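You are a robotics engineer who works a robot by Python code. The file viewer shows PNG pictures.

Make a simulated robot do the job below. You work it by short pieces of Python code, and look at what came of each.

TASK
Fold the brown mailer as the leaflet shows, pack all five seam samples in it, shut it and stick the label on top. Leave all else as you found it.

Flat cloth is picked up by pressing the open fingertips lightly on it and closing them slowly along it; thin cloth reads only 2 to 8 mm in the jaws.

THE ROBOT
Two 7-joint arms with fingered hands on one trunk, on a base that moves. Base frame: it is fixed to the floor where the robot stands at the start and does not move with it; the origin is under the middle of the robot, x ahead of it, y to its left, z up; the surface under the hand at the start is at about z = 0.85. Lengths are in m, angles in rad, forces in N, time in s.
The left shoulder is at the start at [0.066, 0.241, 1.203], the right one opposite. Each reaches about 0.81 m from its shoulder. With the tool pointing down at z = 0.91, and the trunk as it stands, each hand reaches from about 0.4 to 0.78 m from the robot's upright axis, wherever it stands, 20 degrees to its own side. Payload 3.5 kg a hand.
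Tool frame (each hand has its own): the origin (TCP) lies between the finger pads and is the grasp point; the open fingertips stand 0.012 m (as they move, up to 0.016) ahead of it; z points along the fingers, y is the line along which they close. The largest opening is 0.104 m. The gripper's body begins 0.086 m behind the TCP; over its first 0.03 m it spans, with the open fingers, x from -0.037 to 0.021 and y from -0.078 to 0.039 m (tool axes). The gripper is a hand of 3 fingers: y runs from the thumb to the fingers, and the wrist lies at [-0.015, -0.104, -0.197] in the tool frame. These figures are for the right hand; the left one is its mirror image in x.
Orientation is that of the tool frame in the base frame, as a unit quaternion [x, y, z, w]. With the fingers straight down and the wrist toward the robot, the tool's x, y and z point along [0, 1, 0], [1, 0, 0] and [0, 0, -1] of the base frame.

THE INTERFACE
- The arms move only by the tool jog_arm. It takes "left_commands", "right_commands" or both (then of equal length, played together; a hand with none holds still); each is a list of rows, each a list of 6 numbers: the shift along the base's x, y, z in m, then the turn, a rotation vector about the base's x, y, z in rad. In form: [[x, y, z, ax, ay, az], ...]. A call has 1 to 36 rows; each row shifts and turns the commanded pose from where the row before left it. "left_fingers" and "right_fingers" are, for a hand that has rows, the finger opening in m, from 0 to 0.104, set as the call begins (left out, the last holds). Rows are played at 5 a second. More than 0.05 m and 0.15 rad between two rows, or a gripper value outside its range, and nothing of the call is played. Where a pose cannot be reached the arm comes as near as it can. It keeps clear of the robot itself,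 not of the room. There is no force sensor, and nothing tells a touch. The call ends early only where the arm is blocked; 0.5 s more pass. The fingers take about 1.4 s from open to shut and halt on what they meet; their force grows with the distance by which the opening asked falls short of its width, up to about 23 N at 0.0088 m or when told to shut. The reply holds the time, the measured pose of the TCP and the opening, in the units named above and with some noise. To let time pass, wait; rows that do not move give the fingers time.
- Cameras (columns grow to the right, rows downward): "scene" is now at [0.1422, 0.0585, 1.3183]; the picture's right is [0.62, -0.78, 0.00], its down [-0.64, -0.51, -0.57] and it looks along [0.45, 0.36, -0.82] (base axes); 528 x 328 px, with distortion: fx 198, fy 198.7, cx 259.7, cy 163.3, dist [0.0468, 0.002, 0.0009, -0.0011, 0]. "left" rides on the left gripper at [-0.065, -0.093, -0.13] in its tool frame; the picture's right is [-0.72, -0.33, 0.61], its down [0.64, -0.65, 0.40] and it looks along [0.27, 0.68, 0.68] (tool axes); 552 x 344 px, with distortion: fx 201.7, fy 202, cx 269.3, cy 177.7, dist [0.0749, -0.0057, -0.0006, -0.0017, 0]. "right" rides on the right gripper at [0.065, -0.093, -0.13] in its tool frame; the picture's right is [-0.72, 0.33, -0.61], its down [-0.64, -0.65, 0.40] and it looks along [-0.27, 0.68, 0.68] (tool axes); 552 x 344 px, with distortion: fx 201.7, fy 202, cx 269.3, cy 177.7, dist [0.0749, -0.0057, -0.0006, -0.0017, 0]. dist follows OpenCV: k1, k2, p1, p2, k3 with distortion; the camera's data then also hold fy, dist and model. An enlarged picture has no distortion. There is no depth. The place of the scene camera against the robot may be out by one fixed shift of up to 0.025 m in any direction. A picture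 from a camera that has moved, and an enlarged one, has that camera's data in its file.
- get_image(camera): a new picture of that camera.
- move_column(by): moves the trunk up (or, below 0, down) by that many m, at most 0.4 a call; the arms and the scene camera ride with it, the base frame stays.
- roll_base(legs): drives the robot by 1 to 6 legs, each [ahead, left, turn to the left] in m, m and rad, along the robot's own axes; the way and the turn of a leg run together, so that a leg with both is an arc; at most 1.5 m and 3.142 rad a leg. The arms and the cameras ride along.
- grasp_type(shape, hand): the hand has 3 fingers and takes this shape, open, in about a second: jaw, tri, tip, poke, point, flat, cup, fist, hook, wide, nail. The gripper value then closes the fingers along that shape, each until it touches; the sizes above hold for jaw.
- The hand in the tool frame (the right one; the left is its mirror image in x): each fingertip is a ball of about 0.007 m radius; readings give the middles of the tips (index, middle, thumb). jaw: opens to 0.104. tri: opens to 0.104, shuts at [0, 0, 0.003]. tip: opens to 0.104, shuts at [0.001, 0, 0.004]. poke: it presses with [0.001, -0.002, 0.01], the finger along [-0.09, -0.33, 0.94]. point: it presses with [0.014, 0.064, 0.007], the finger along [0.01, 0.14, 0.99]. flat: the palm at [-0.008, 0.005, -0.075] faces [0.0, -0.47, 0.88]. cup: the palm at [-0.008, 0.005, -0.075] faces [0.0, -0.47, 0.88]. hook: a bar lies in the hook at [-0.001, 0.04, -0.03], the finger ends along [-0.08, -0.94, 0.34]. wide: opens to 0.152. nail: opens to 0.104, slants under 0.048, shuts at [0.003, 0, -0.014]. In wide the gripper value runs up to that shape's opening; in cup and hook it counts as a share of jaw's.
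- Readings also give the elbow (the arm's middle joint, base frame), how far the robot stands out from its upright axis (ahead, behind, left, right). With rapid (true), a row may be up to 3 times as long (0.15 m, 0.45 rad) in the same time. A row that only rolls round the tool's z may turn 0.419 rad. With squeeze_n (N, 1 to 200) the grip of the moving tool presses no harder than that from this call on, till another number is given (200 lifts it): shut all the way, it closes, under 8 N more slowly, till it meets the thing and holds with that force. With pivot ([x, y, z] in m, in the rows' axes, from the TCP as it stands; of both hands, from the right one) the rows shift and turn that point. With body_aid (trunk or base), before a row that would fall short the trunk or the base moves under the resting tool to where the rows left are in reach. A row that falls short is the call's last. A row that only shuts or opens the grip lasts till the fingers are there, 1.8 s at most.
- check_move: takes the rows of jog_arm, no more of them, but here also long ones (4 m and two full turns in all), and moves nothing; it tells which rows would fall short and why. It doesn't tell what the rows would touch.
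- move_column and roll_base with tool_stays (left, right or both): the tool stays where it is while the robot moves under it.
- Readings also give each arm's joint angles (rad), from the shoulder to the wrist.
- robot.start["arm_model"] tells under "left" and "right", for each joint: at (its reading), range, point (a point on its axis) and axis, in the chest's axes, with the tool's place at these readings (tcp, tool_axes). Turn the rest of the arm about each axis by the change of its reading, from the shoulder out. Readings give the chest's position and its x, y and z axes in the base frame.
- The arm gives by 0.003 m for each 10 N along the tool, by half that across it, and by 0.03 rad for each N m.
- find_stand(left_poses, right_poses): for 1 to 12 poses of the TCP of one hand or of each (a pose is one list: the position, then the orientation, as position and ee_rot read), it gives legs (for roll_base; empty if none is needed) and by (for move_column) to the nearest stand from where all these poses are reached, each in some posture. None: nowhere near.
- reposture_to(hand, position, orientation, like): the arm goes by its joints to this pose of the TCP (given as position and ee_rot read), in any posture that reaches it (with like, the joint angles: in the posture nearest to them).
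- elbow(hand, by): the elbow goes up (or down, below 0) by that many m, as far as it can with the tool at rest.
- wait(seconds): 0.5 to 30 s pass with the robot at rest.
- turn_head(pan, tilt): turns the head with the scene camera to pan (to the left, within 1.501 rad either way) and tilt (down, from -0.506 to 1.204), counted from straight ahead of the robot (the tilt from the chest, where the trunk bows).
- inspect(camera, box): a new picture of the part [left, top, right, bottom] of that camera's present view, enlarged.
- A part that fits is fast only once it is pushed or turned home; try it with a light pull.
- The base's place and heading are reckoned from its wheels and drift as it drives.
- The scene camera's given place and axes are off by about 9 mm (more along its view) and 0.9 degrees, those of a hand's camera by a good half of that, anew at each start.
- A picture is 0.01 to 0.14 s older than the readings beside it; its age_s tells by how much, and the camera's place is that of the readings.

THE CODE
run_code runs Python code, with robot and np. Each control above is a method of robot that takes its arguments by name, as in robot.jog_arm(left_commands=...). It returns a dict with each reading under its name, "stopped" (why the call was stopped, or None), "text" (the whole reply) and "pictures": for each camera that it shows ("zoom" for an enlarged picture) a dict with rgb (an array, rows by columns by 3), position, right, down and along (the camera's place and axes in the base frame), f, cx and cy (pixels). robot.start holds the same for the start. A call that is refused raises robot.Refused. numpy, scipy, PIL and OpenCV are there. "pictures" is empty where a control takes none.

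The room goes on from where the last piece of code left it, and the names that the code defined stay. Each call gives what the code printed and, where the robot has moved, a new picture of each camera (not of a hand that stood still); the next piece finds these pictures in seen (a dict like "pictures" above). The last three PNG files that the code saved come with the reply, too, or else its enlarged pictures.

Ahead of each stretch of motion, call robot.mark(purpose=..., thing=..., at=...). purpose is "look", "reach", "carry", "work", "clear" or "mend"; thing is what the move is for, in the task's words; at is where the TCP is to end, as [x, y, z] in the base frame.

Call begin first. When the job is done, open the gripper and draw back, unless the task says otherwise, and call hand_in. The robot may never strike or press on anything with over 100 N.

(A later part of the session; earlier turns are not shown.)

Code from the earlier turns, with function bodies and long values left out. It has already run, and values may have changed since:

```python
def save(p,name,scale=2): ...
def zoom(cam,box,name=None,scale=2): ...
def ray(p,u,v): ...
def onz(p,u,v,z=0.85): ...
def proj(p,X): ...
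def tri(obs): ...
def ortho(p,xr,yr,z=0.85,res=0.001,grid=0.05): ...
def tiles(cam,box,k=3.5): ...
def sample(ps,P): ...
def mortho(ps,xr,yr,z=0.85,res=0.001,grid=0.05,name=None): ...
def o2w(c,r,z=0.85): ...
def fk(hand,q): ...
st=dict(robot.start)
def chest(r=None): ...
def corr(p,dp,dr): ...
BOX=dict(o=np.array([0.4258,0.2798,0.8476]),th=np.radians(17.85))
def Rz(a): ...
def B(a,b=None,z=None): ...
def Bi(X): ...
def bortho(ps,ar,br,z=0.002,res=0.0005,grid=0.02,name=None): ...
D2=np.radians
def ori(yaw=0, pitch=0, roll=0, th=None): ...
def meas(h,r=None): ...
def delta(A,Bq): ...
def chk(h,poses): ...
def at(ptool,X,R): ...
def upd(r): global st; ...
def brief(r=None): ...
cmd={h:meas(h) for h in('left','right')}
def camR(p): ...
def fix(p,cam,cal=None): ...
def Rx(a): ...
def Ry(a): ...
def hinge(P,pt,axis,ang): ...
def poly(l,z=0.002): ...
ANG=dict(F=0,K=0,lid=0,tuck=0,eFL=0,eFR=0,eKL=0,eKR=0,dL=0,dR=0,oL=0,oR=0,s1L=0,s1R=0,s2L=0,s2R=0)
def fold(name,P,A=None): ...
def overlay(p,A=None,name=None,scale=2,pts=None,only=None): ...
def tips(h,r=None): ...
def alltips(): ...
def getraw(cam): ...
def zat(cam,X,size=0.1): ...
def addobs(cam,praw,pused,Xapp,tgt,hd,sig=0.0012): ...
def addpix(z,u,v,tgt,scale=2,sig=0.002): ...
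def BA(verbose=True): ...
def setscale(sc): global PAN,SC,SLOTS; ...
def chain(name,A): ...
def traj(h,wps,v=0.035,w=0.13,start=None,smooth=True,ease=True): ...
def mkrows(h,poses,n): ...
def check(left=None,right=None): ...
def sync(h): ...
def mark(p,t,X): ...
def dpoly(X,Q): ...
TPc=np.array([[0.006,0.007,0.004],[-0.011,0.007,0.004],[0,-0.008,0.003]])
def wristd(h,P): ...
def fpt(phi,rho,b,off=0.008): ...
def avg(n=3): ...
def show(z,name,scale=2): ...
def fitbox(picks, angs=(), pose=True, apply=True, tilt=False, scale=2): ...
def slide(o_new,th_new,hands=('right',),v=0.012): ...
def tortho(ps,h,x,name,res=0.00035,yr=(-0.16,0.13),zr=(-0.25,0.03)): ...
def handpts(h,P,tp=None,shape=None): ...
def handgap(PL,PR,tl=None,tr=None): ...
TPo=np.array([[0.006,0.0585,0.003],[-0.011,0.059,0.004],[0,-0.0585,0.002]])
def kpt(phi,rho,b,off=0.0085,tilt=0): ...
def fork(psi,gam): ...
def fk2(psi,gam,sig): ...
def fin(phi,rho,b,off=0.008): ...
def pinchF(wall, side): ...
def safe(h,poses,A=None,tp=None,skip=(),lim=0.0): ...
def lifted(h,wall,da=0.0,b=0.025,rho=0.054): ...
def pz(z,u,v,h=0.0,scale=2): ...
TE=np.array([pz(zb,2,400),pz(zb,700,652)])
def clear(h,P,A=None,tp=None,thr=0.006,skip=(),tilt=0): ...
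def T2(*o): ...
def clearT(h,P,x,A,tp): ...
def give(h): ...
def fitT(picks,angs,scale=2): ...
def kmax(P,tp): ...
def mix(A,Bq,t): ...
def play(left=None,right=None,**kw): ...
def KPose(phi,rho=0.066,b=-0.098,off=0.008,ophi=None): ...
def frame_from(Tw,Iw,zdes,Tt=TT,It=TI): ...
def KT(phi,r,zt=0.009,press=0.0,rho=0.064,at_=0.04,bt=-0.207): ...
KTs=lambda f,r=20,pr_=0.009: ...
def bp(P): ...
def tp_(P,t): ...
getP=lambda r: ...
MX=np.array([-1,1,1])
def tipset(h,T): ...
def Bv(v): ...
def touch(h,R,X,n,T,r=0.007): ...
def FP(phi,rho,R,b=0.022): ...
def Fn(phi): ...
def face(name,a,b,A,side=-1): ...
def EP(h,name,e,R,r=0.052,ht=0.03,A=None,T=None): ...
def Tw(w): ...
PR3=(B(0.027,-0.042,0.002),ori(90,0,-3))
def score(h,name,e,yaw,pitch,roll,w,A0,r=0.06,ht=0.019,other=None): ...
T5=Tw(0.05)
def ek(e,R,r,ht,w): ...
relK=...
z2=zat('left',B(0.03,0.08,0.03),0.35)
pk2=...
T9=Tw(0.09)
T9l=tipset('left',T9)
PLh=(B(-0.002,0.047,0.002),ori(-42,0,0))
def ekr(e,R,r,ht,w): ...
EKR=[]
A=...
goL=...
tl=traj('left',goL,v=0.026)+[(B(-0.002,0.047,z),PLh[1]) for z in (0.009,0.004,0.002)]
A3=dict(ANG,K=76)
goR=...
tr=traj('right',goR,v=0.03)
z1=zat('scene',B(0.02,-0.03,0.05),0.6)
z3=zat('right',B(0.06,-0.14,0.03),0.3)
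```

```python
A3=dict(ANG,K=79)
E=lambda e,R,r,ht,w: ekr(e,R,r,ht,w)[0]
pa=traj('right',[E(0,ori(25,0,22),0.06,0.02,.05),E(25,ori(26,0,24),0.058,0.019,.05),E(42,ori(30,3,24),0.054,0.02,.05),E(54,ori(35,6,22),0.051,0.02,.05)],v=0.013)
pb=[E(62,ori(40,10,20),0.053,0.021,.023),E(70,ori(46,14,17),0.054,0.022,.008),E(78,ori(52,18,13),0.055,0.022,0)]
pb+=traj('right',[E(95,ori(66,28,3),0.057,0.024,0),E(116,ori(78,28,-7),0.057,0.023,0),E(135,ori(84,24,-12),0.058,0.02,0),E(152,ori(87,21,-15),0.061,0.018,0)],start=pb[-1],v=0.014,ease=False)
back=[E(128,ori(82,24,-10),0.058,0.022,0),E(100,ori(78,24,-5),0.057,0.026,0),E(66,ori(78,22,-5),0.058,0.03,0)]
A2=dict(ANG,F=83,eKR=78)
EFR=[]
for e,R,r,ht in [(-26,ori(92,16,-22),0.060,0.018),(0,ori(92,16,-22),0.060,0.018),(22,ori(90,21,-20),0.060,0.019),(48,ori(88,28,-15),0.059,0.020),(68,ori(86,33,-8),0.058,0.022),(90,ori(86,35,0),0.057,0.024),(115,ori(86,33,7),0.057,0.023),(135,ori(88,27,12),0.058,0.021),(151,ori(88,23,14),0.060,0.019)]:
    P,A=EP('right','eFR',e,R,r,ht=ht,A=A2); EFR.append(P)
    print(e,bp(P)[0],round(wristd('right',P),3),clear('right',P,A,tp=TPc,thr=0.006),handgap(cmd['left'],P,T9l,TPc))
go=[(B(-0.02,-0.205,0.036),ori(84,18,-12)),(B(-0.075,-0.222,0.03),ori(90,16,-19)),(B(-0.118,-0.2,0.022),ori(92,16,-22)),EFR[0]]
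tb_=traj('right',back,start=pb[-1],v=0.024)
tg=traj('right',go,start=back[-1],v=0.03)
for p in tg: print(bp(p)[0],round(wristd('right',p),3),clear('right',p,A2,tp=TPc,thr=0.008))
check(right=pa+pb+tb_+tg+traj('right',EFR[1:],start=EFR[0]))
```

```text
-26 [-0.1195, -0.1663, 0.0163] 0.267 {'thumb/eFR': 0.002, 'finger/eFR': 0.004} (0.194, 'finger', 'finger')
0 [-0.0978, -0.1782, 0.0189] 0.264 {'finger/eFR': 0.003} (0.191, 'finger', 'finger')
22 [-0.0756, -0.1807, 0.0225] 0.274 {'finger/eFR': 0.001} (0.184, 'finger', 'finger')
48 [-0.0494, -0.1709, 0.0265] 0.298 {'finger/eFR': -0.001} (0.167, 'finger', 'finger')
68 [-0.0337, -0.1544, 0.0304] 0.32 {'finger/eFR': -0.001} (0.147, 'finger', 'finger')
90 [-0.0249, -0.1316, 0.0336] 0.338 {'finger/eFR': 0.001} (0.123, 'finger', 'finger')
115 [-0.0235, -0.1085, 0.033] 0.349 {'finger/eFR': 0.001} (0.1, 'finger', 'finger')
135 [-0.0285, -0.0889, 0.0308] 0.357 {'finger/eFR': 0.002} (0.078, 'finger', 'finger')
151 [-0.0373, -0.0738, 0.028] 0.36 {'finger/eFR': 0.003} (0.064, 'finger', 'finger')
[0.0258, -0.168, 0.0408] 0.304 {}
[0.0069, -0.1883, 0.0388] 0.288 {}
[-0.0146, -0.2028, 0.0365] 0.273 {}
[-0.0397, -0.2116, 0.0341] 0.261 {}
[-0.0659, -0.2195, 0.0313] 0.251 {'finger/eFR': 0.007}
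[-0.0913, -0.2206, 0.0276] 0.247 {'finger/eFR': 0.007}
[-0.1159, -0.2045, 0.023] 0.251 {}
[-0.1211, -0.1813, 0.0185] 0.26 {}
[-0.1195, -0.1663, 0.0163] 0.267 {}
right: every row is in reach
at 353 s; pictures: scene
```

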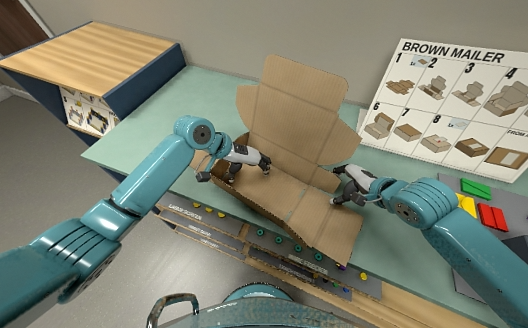

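```python
go=[(B(-0.02,-0.206,0.036),ori(86,24,-9)),(B(-0.075,-0.226,0.031),ori(93,24,-15)),(B(-0.12,-0.2,0.023),ori(94,19,-20)),EFR[0]]
mark('work','back right ear of the mailer',pb[-1][0])
play(right=pa,show=False)
play(right=pb,rf=0.0,show=False)
zA=zat('scene',B(0.02,-0.08,0.04),0.36)
mark('reach','front right ear of the mailer',EFR[0][0])
play(right=traj('right',back+go,v=0.028),show=False)
brief()
overlay(zA,A=dict(ANG,K=70,eKR=145),name='b.png')
z1=zat('scene',B(0.0,-0.05,0.05),0.6)
z2=zat('left',B(0.0,-0.12,0.03),0.35)
A=dict(ANG,K=70,eKR=78)
overlay(z1,A=A,name='a.png');overlay(z2,A=A,name='c.png')
```

```text
left box [-0.0007  0.045   0.0129] err [ 0.0013 -0.002   0.0109] rot [-0.0023 -0.0155 -0.0041] w 0.0888 jaw q [0.562, 0.22, -0.63, 1.532, 0.878, -1.292, -0.719]
    tips [[0.0333, 0.0061, 0.0095], [0.044, 0.0187, 0.0112], [-0.0384, 0.0803, 0.0091]] elbow [-0.3477  0.1252  0.1674]
right box [-0.1183 -0.1657  0.0139] err [ 0.0012  0.0005 -0.0024] rot [-0.0024 -0.0034  0.0023] w 0.0003 jaw q [-0.309, 0.735, -0.855, 2.389, -0.309, -0.674, 0.056]
    tips [[-0.123, -0.1629, 0.0081], [-0.1065, -0.1636, 0.0155], [-0.1167, -0.1698, 0.0107]] elbow [-0.1439 -0.5993  0.1941]
stopped None t 362.1
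at 365 s; pictures: scene, right, b.png, a.png, c.png
```

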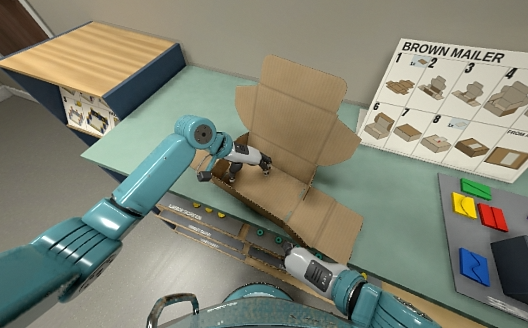

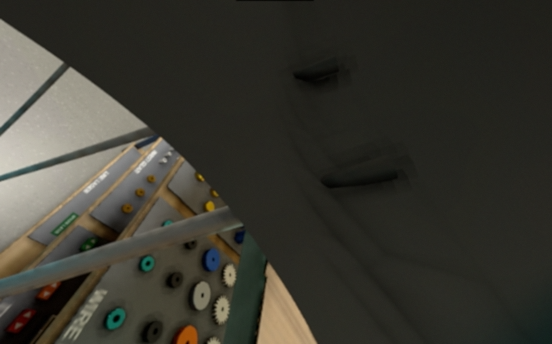

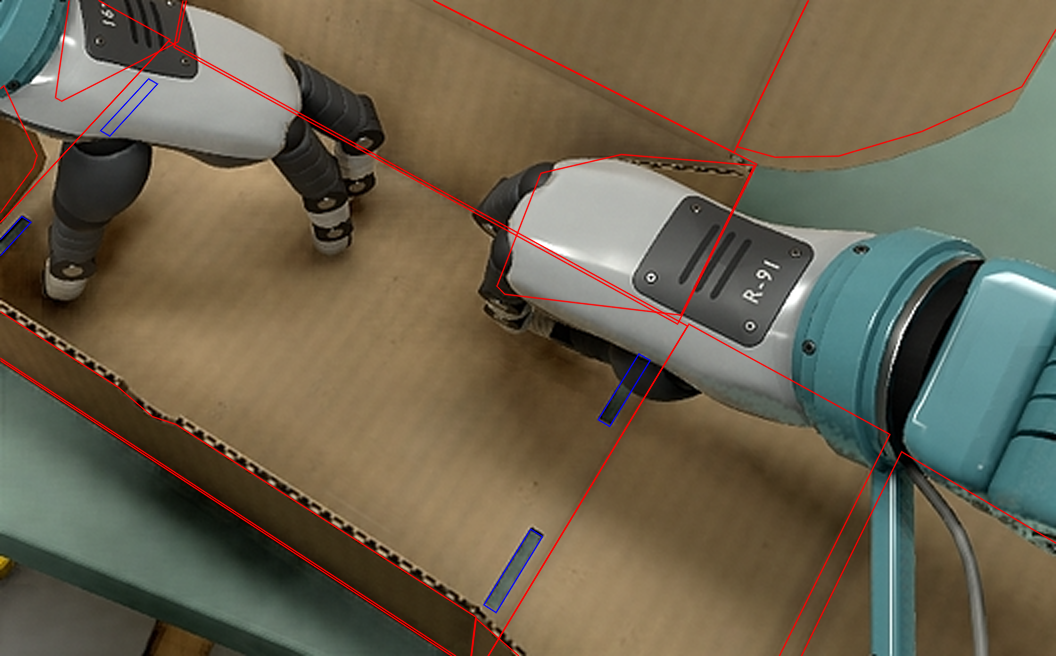

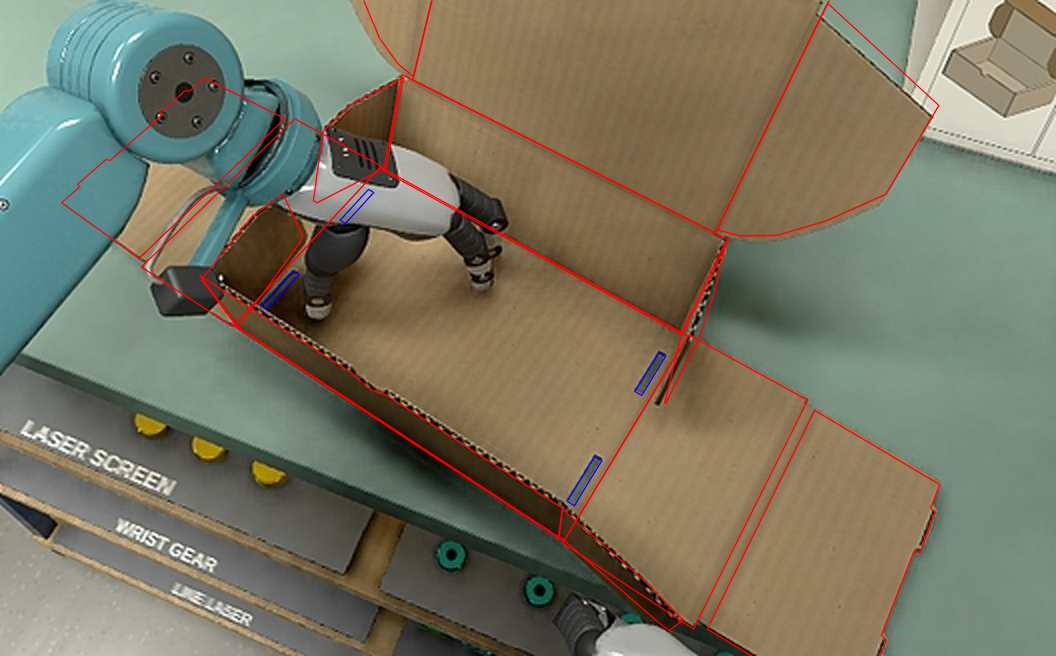

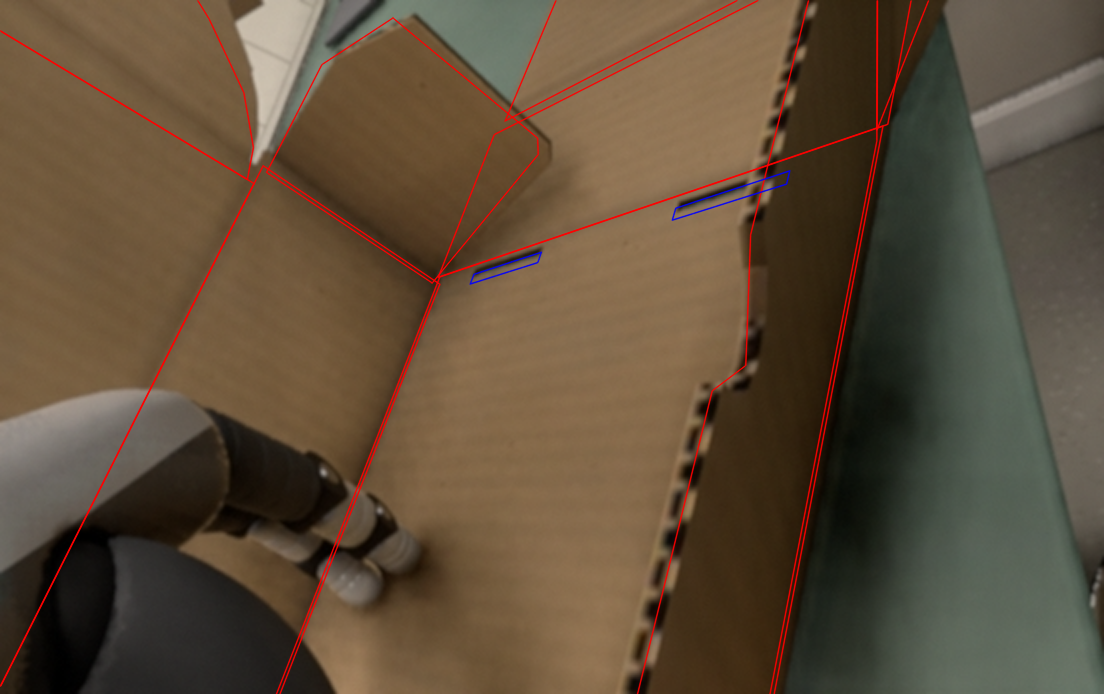

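```python
ANG.update(K=72,eKR=82)
EFR2=[(p[0]+[0,0,0.0015],p[1]) for p in EFR]
tr=traj('right',EFR2[1:],v=0.013)
mark('work','front right ear of the mailer',tr[-1][0])
play(right=tr,show=False)
brief()
z1=zat('scene',B(-0.02,-0.08,0.04),0.4)
z3=zat('right',B(-0.04,-0.08,0.03),0.3)
A=dict(ANG,eFR=148,F=78)
overlay(z1,A=A,name='a.png');overlay(z3,A=A,name='c.png')
```

```text
left box [-0.0007  0.045   0.0129] err [ 0.0013 -0.002   0.0109] rot [-0.0023 -0.0155 -0.0041] w 0.0888 jaw q [0.56, 0.22, -0.628, 1.532, 0.88, -1.292, -0.721]
    tips [[0.0333, 0.0061, 0.0095], [0.044, 0.0187, 0.0112], [-0.0384, 0.0803, 0.0091]] elbow [-0.3476  0.1255  0.1691]
right box [-0.0372 -0.0748  0.0305] err [ 0.0001 -0.001   0.001 ] rot [ 0.0023 -0.0016  0.0009] w 0.0003 jaw q [0.634, 0.869, -1.321, 2.018, 0.552, -0.3, 0.51]
    tips [[-0.0441, -0.0711, 0.0289], [-0.0266, -0.0731, 0.025], [-0.0382, -0.0784, 0.0266]] elbow [ 0.0349 -0.5183  0.2429]
stopped None t 369.5
at 372 s; pictures: scene, right, a.png, c.png
```

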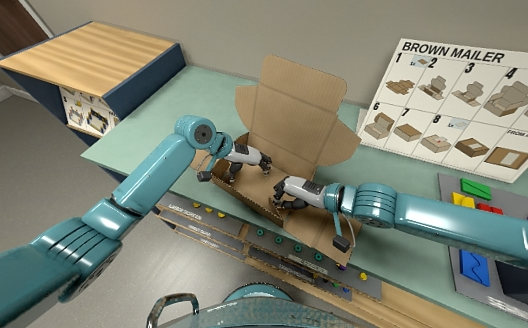

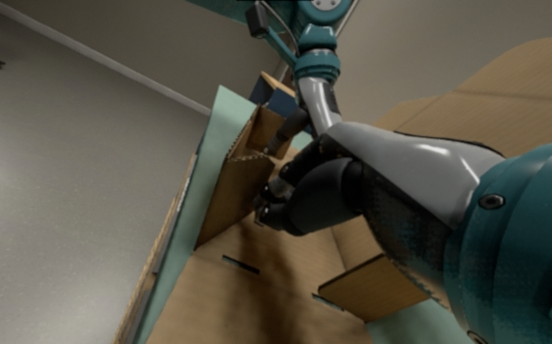

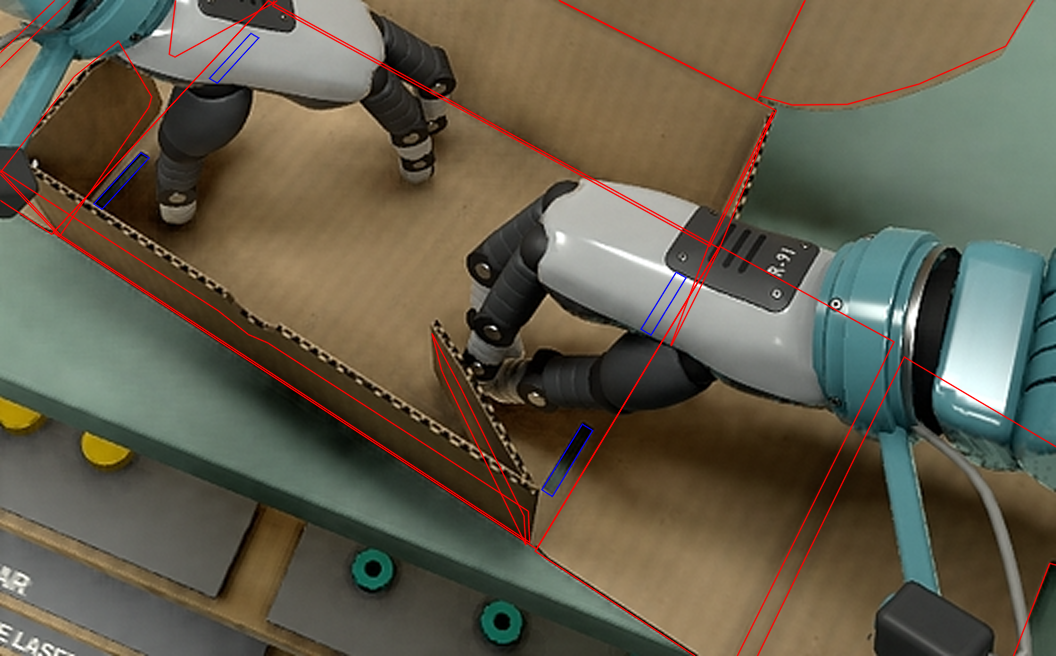

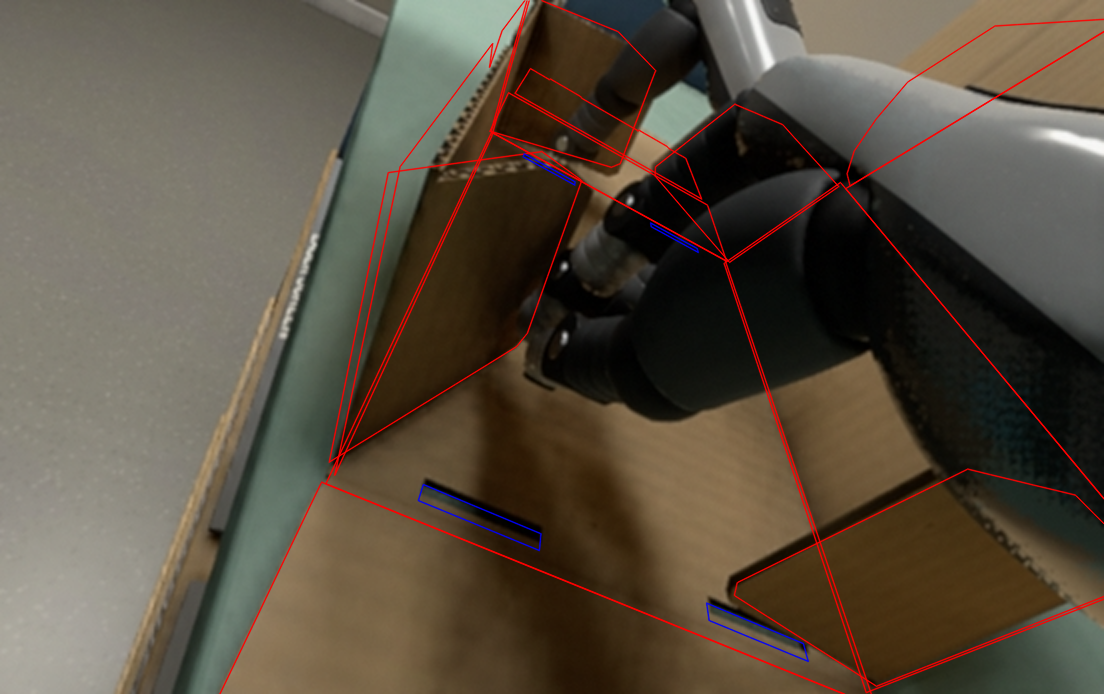

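```python
ANG.update(F=83,eFR=85)
def FMw(w): return np.array([-0.0025,0.007+w/2,0.004])
def RP(a,b,z,pitch,w=0.104,yaw=90,roll=0,h='right'):
    sg=1 if h=='right' else -1
    return at(FMw(w)*np.array([sg,1,1]),B(a,-b*sg,z),ori(yaw*sg,pitch,roll*-sg))
def pol(psi,rho): return 0.1187+rho*np.cos(D2(psi)),0.001+rho*np.sin(D2(psi))
def spn(phi,sig,off=0.010): 
    s,c=np.sin(D2(phi)),np.cos(D2(phi)); return 0.116-sig*s+off*c,0.080+sig*c+off*s
def wristw(h,P): return P[0]+P[1]@(np.array([-0.015,-0.104,-0.197])*(MX if h=='left' else 1))
back=[EP('right','eFR',e,R,r,ht=ht,A=ANG)[0] for e,R,r,ht in [(128,ori(88,26,9),0.058,0.024),(100,ori(88,24,3),0.057,0.03),(68,ori(90,20,0),0.058,0.04)]]
goR=[RP(-0.04,0.19,0.075,22),RP(-0.055,0.26,0.06,32),RP(-0.062,0.302,0.022,46),RP(-0.061,0.296,-0.008,50)]
tg=traj('right',goR,start=back[-1],v=0.03)
for p in tg: print(bp(p)[0],round(wristd('right',p),3),clear('right',p,ANG,tp=TPo,thr=0.012),wristw('right',p).round(3))
lift=[RP(-0.060,*pol(-3.8,0.158),50),RP(-0.058,*pol(5,0.150),50),RP(-0.052,*pol(16,0.143),49),RP(-0.04,*pol(30,0.136),46),RP(-0.025,*pol(45,0.131),42),RP(-0.012,*pol(60,0.128),38),RP(-0.005,*pol(75,0.126),35),RP(0,*pol(87,0.126),33)]
print()
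for p,th in zip(lift,[3,11,22,36,50,64,78,90]): print(bp(p)[0],round(wristd('right',p),3),clear('right',p,dict(ANG,oR=th),tp=TPo,thr=0.012),wristw('right',p).round(3))
check(right=traj('right',back)+tg+traj('right',lift,start=goR[-1]))
print(TE)
```

```text
[-0.0359, -0.1697, 0.0522] 0.285 {'finger/eFR': -0.003} [ 0.286 -0.048  1.052]
[-0.0373, -0.1987, 0.0555] 0.277 {} [ 0.277 -0.077  1.054]
[-0.04, -0.227, 0.0565] 0.273 {} [ 0.267 -0.105  1.053]
[-0.0439, -0.2546, 0.0561] 0.276 {} [ 0.255 -0.135  1.048]
[-0.0502, -0.2829, 0.0482] 0.295 {} [ 0.24  -0.17   1.027]
[-0.0566, -0.308, 0.035] 0.322 {} [ 0.225 -0.201  1.001]
[-0.0611, -0.3291, 0.0167] 0.364 {} [ 0.213 -0.231  0.962]
[-0.0643, -0.3447, -0.0095] 0.415 {} [ 0.203 -0.254  0.912]
[-0.0643, -0.343, -0.0363] 0.454 {} [ 0.202 -0.257  0.868]
[-0.0635, -0.337, -0.0506] 0.472 {} [ 0.204 -0.253  0.848]

[-0.0625, -0.3173, -0.0521] 0.468 {'finger/iR': 0.009, 'finger/table': 0.007} [ 0.21  -0.234  0.846]
[-0.0605, -0.3091, -0.0286] 0.444 {'finger/iR': 0.005} [ 0.214 -0.227  0.87 ]
[-0.0545, -0.2979, -0.0015] 0.415 {'finger/iR': 0.006} [ 0.223 -0.216  0.901]
[-0.0425, -0.2803, 0.0293] 0.377 {'finger/iR': 0.009, 'thumb/table': 0.008} [ 0.24  -0.2    0.943]
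[-0.0275, -0.2579, 0.0571] 0.342 {'finger/iR': 0.009} [ 0.261 -0.177  0.985]
[-0.0145, -0.2317, 0.0787] 0.315 {'finger/iR': 0.009} [ 0.282 -0.149  1.021]
[-0.0075, -0.2019, 0.0921] 0.299 {'finger/iR': 0.009} [ 0.297 -0.117  1.045]
[-0.0025, -0.177, 0.098] 0.295 {'finger/iR': 0.011} [ 0.309 -0.091  1.058]
right: every row is in reach
[[0.288  0.5861 0.8514]
 [0.2847 0.1456 0.8514]]
at 374 s; pictures: scene
```

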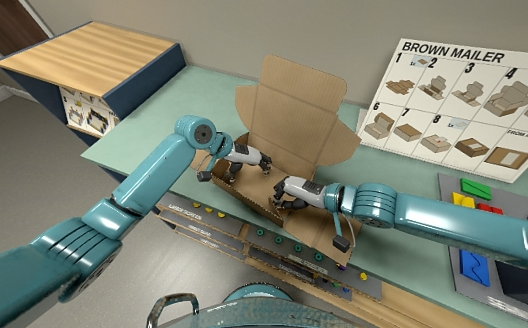

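```python
tr=traj('right',back,v=0.024)
mark('clear','front right ear of the mailer',tr[-1][0])
play(right=tr,show=False)
goR=[RP(-0.04,0.205,0.08,22),RP(-0.055,0.265,0.06,32),RP(-0.062,0.302,0.022,46),RP(-0.061,0.296,-0.006,50)]
tg=traj('right',goR,v=0.03)
mark('reach','right side wall of the mailer',tg[-1][0])
play(right=tg,rf=0.104,show=False)
brief()
z1=zat('scene',B(-0.03,-0.16,0.02),0.45)
z3=zat('right',B(-0.06,-0.27,0.0),0.2)
z2=zat('left',B(0.0,-0.12,0.03),0.35)
overlay(z1,name='a.png',pts=tips('right'));overlay(z3,name='c.png');overlay(z2,name='b.png')
```

```text
left box [-0.001   0.045   0.0128] err [ 0.001  -0.002   0.0108] rot [-0.0023 -0.0155 -0.0041] w 0.0893 jaw q [0.56, 0.22, -0.628, 1.525, 0.878, -1.286, -0.726]
    tips [[0.0329, 0.0061, 0.0094], [0.0437, 0.0188, 0.0111], [-0.0387, 0.0803, 0.009]] elbow [-0.3484  0.1217  0.1714]
right box [-0.0639 -0.3379 -0.0462] err [-0.0004 -0.0009  0.0024] rot [ 0.0147 -0.0054 -0.0113] w 0.0966 jaw q [-0.639, 0.658, -0.094, 1.454, -0.447, 1.162, 0.616]
    tips [[-0.0697, -0.2997, -0.0061], [-0.0526, -0.2953, 0.003], [-0.0637, -0.3745, -0.0929]] elbow [-0.2001 -0.6338  0.2226]
stopped None t 379.6
at 383 s; pictures: scene, right, a.png, c.png, b.png
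```

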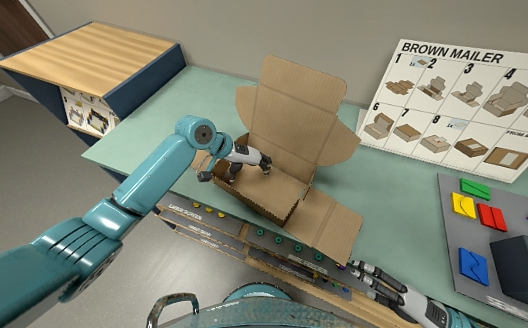

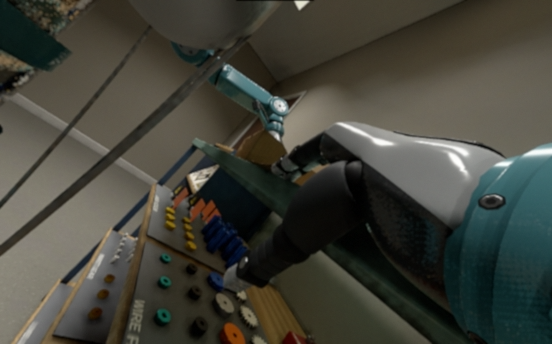

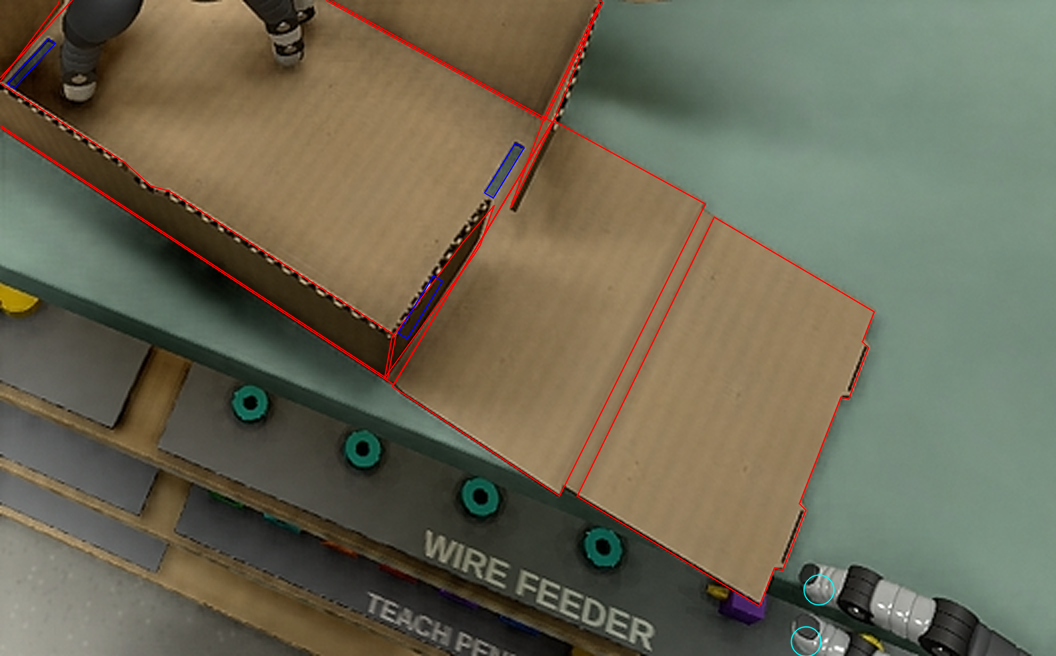

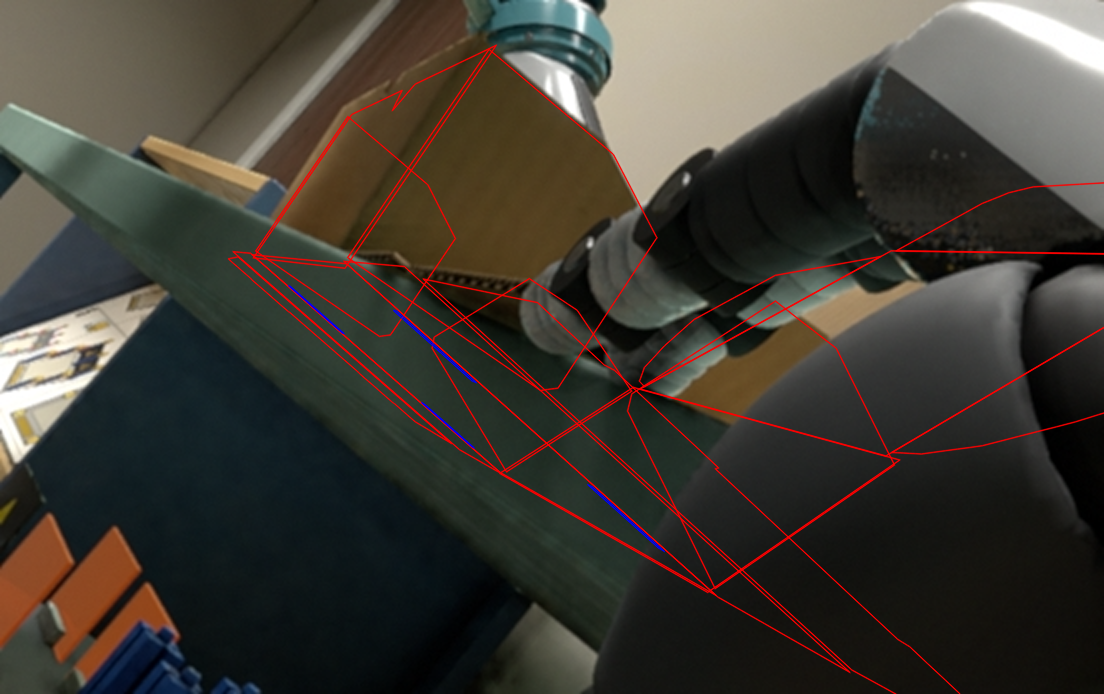

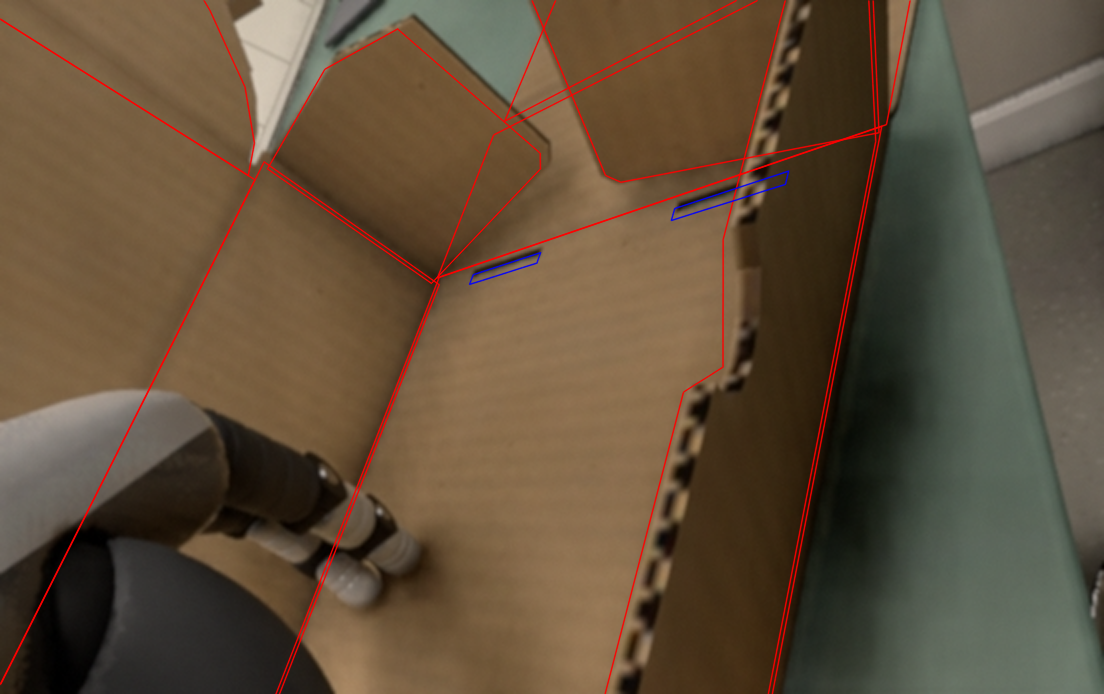

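```python
z1=zat('scene',B(-0.06,-0.28,0.0),0.2)
ed=np.array([[0.2847+(y-0.1456)*0.0075,y,0.8514] for y in np.arange(-0.1,0.2,0.02)])
show(z1,'a.png'); overlay(z1,name='b.png',pts=np.vstack([ed,tips('right')]),only=['iR','oR'])
z3=zat('right',B(-0.06,-0.24,0.0),0.16); overlay(z3,name='c.png',pts=ed[::3],only=['iR','oR'])
print(st['right_fingertips'],tips('right').round(4),BOX)
```

```text
[[0.006, 0.0552, 0.0042], [-0.0111, 0.0651, 0.0021], [-0.0004, -0.0593, 0.0011]] [[ 0.2478 -0.0007  0.8453]
 [ 0.2654 -0.0007  0.8544]
 [ 0.2349 -0.0746  0.7585]] {'o': array([0.3904, 0.272 , 0.8514]), 'th': np.float64(-0.2533950065892959)}
at 387 s; pictures: a.png, b.png, c.png
```

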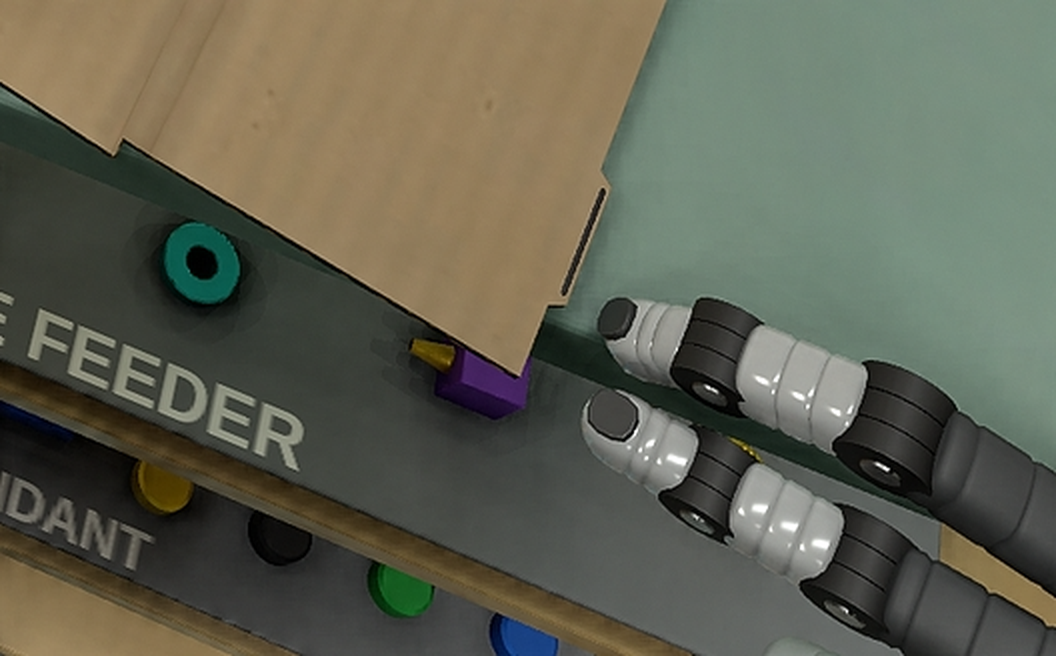

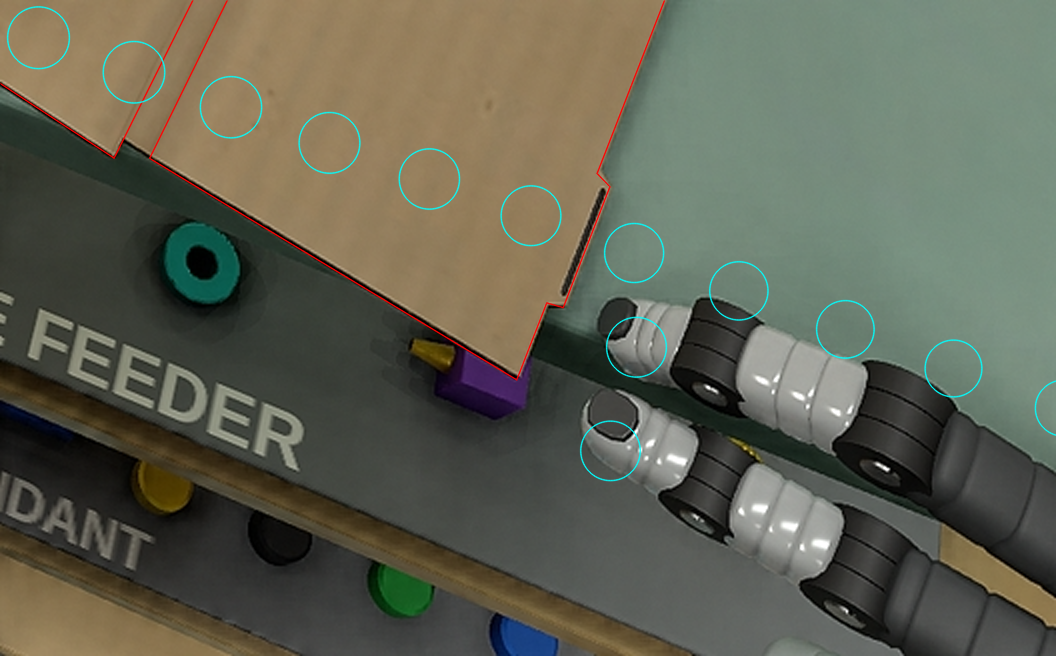

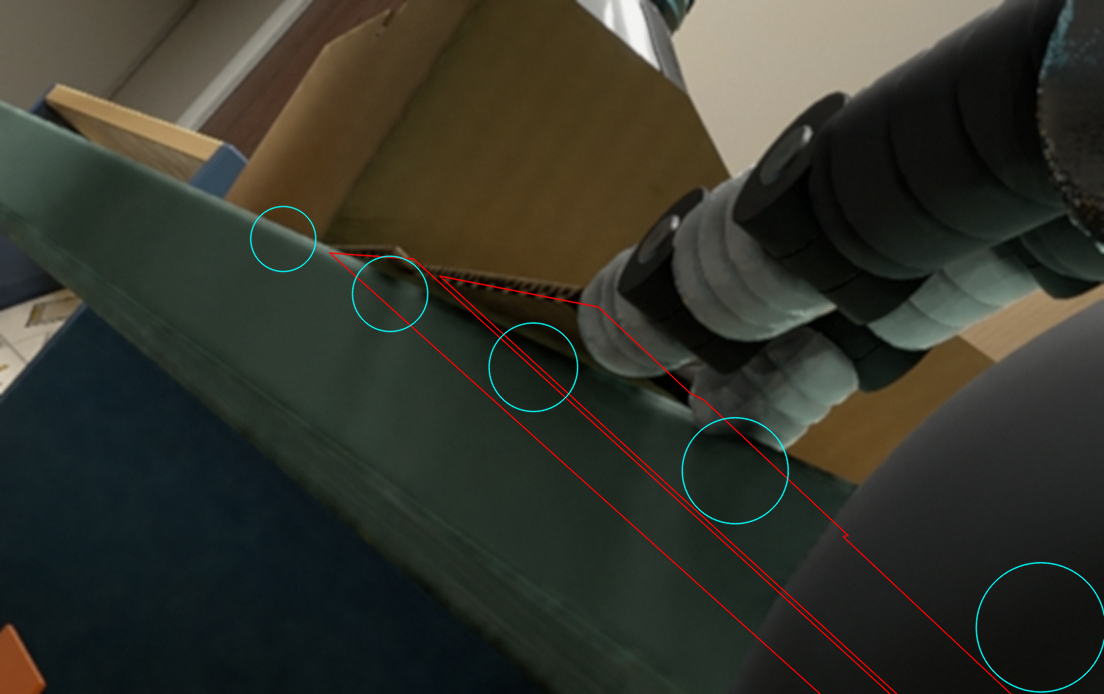

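```python
TE=TE-np.array([0.017,0,0])
pre=[RP(-0.074,0.296,-0.007,50,roll=5),RP(-0.0745,0.289,-0.011,50,roll=9)]
lift=[RP(-0.0745,*pol(-4.2,0.157),50,roll=9),RP(-0.074,*pol(3,0.151),50,roll=9),RP(-0.068,*pol(10,0.147),50,roll=7),RP(-0.060,*pol(18,0.142),49,yaw=86,roll=3),RP(-0.052,*pol(30,0.136),46,yaw=80),RP(-0.04,*pol(45,0.131),42,yaw=80),RP(-0.02,*pol(60,0.128),38,yaw=85),RP(-0.008,*pol(75,0.126),35),RP(0,*pol(87,0.126),33)]
for p in pre+lift:
    W=p[0]+(p[1]@TPo.T).T
    print('mid',W[1,[0,2]].round(4),'thumb',W[2,[0,2]].round(3),'wrist',wristw('right',p).round(3),Bi(W[:2]).round(4).tolist(),round(wristd('right',p),3))
tr=pre+traj('right',lift[:4],start=pre[-1],v=0.009,ease=False)
mark('work','right side wall of the mailer',tr[-1][0])
play(right=tr,show=False)
brief()
z1=zat('scene',B(-0.03,-0.19,0.03),0.4)
z3=zat('right',B(-0.04,-0.22,0.03),0.3)
A=dict(ANG,oR=20,s1R=3,s2R=3)
overlay(z1,A=A,name='a.png');overlay(z3,A=A,name='c.png',only=['iR','oR'])
```

```text
mid [0.2527 0.8451] thumb [0.23  0.756] wrist [ 0.191 -0.25   0.85 ] [[-0.0825, -0.2971, -0.0075], [-0.0655, -0.296, -0.0063]] 0.467
mid [0.2539 0.8417] thumb [0.238 0.752] wrist [ 0.192 -0.243  0.847] [[-0.0829, -0.2901, -0.0121], [-0.0661, -0.289, -0.0097]] 0.468
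mid [0.2574 0.8422] thumb [0.241 0.753] wrist [ 0.196 -0.229  0.847] [[-0.0829, -0.2764, -0.0116], [-0.0661, -0.2753, -0.0092]] 0.464
mid [0.2593 0.8616] thumb [0.243 0.772] wrist [ 0.198 -0.224  0.867] [[-0.0824, -0.2706, 0.0078], [-0.0656, -0.2695, 0.0102]] 0.444
mid [0.2667 0.879 ] thumb [0.247 0.79 ] wrist [ 0.205 -0.219  0.884] [[-0.0765, -0.2646, 0.0257], [-0.0596, -0.2635, 0.0276]] 0.429
mid [0.2767 0.8967] thumb [0.246 0.809] wrist [ 0.198 -0.208  0.906] [[-0.0686, -0.2542, 0.0447], [-0.0515, -0.2543, 0.0453]] 0.403
mid [0.2885 0.9204] thumb [0.244 0.837] wrist [ 0.185 -0.184  0.943] [[-0.0606, -0.2361, 0.0693], [-0.0436, -0.238, 0.069]] 0.358
mid [0.3064 0.945 ] thumb [0.26  0.868] wrist [ 0.204 -0.16   0.985] [[-0.0486, -0.2109, 0.094], [-0.0316, -0.2128, 0.0936]] 0.317
mid [0.3332 0.9633] thumb [0.292 0.892] wrist [ 0.253 -0.142  1.021] [[-0.0286, -0.183, 0.1123], [-0.0115, -0.1834, 0.1119]] 0.3
mid [0.3529 0.9741] thumb [0.318 0.908] wrist [ 0.294 -0.116  1.045] [[-0.0165, -0.1523, 0.1232], [0.0005, -0.1513, 0.1227]] 0.299
mid [0.3672 0.9782] thumb [0.332 0.916] wrist [ 0.309 -0.091  1.058] [[-0.0085, -0.1263, 0.1274], [0.0085, -0.1253, 0.1268]] 0.297
left box [-0.0002  0.0458  0.0121] err [ 0.0018 -0.0012  0.0101] rot [-0.0023 -0.0155 -0.006 ] w 0.0891 jaw q [0.56, 0.222, -0.627, 1.534, 0.88, -1.292, -0.721]
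    tips [[0.0337, 0.0069, 0.0087], [0.0445, 0.0195, 0.0104], [-0.0391, 0.0832, 0.0081]] elbow [-0.3471  0.1247  0.169 ]
right box [-0.0629 -0.2976  0.0029] err [ 0.0004 -0.0023 -0.    ] rot [-0.003   0.0031 -0.0016] w 0.0966 jaw q [-0.792, 0.665, -0.014, 1.826, -0.476, 0.867, 0.67]
    tips [[-0.0681, -0.2574, 0.044], [-0.0502, -0.2574, 0.0458], [-0.0629, -0.336, -0.0424]] elbow [-0.2151 -0.651   0.2441]
stopped None t 390.6
at 393 s; pictures: scene, right, a.png, c.png
```

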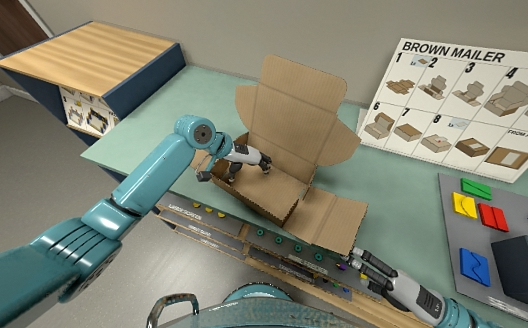

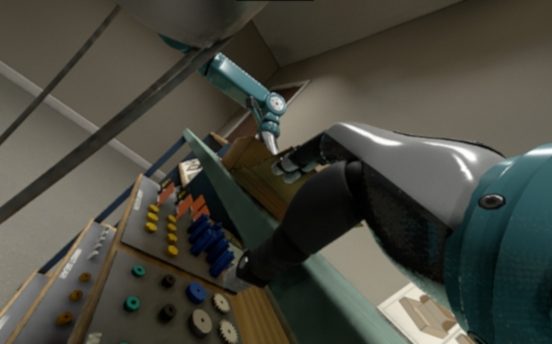

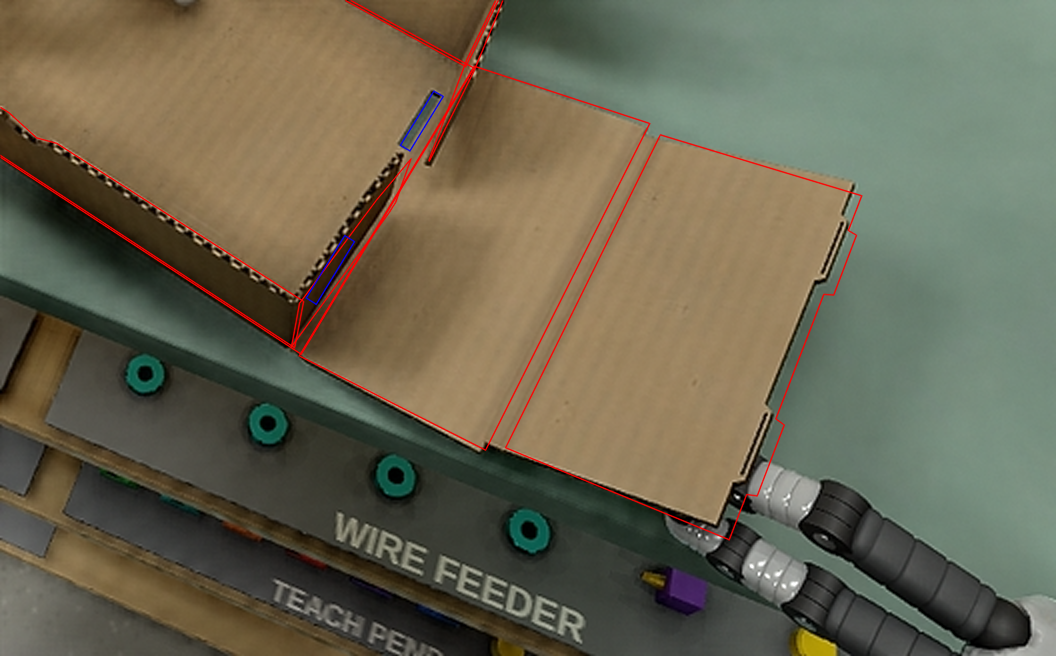

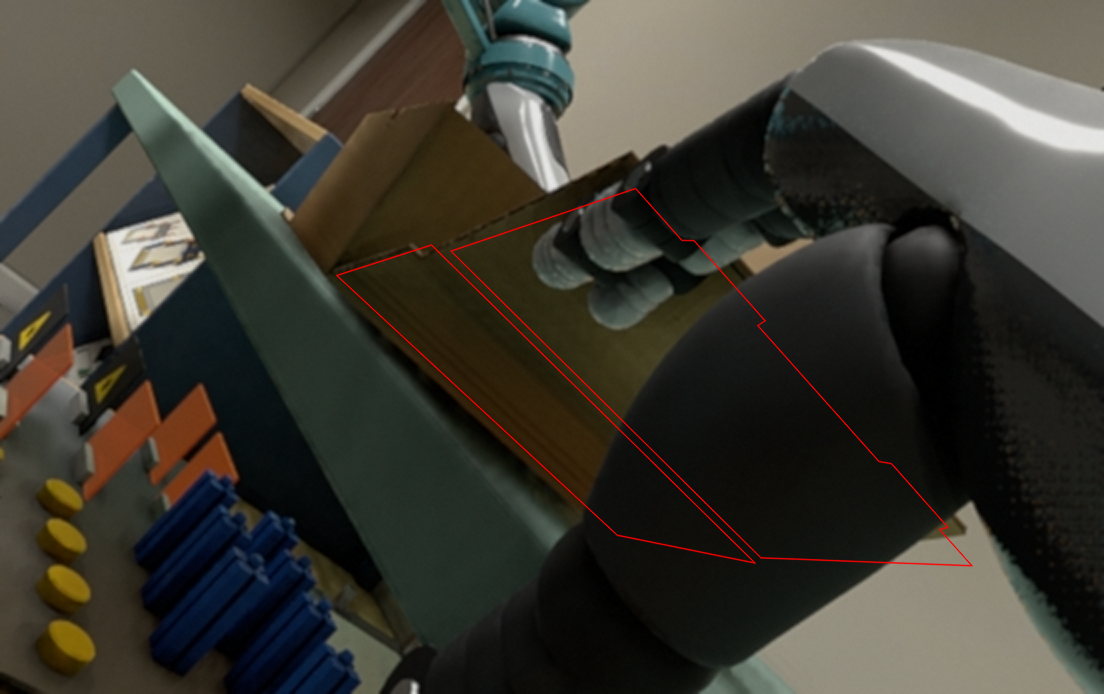

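```python
lift2=[RP(-0.052,*pol(30,0.133),46,yaw=80),RP(-0.04,*pol(45,0.126),43,yaw=80),RP(-0.02,*pol(60,0.122),40,yaw=85),RP(-0.008,*pol(75,0.121),37),RP(0,*pol(88,0.122),35)]
tr=traj('right',lift2,v=0.016)
mark('work','right side wall of the mailer',tr[-1][0])
play(right=tr,show=False)
brief()
z1=zat('scene',B(0.0,-0.12,0.07),0.36)
z3=zat('right',B(-0.04,-0.12,0.07),0.35)
z2=zat('left',B(0.0,-0.12,0.07),0.35)
show(z1,'a.png');show(z2,'b.png');show(z3,'c.png')
```

```text
left box [-0.0002  0.0458  0.0121] err [ 0.0018 -0.0012  0.0101] rot [-0.0023 -0.0155 -0.006 ] w 0.0891 jaw q [0.56, 0.222, -0.627, 1.534, 0.88, -1.292, -0.721]
    tips [[0.0337, 0.0069, 0.0087], [0.0445, 0.0195, 0.0104], [-0.0391, 0.0832, 0.0081]] elbow [-0.3471  0.1247  0.169 ]
right box [-0.0025 -0.1743  0.0913] err [ 0.     -0.0007 -0.0011] rot [ 0.0041 -0.0011 -0.0017] w 0.0966 jaw q [0.009, 1.23, -0.724, 2.244, -0.487, 0.045, 1.239]
    tips [[-0.0084, -0.1259, 0.1223], [0.0086, -0.1243, 0.1221], [-0.0021, -0.2221, 0.0562]] elbow [-0.0197 -0.6272  0.3   ]
stopped None t 396.8
at 400 s; pictures: scene, right, a.png, b.png, c.png
```

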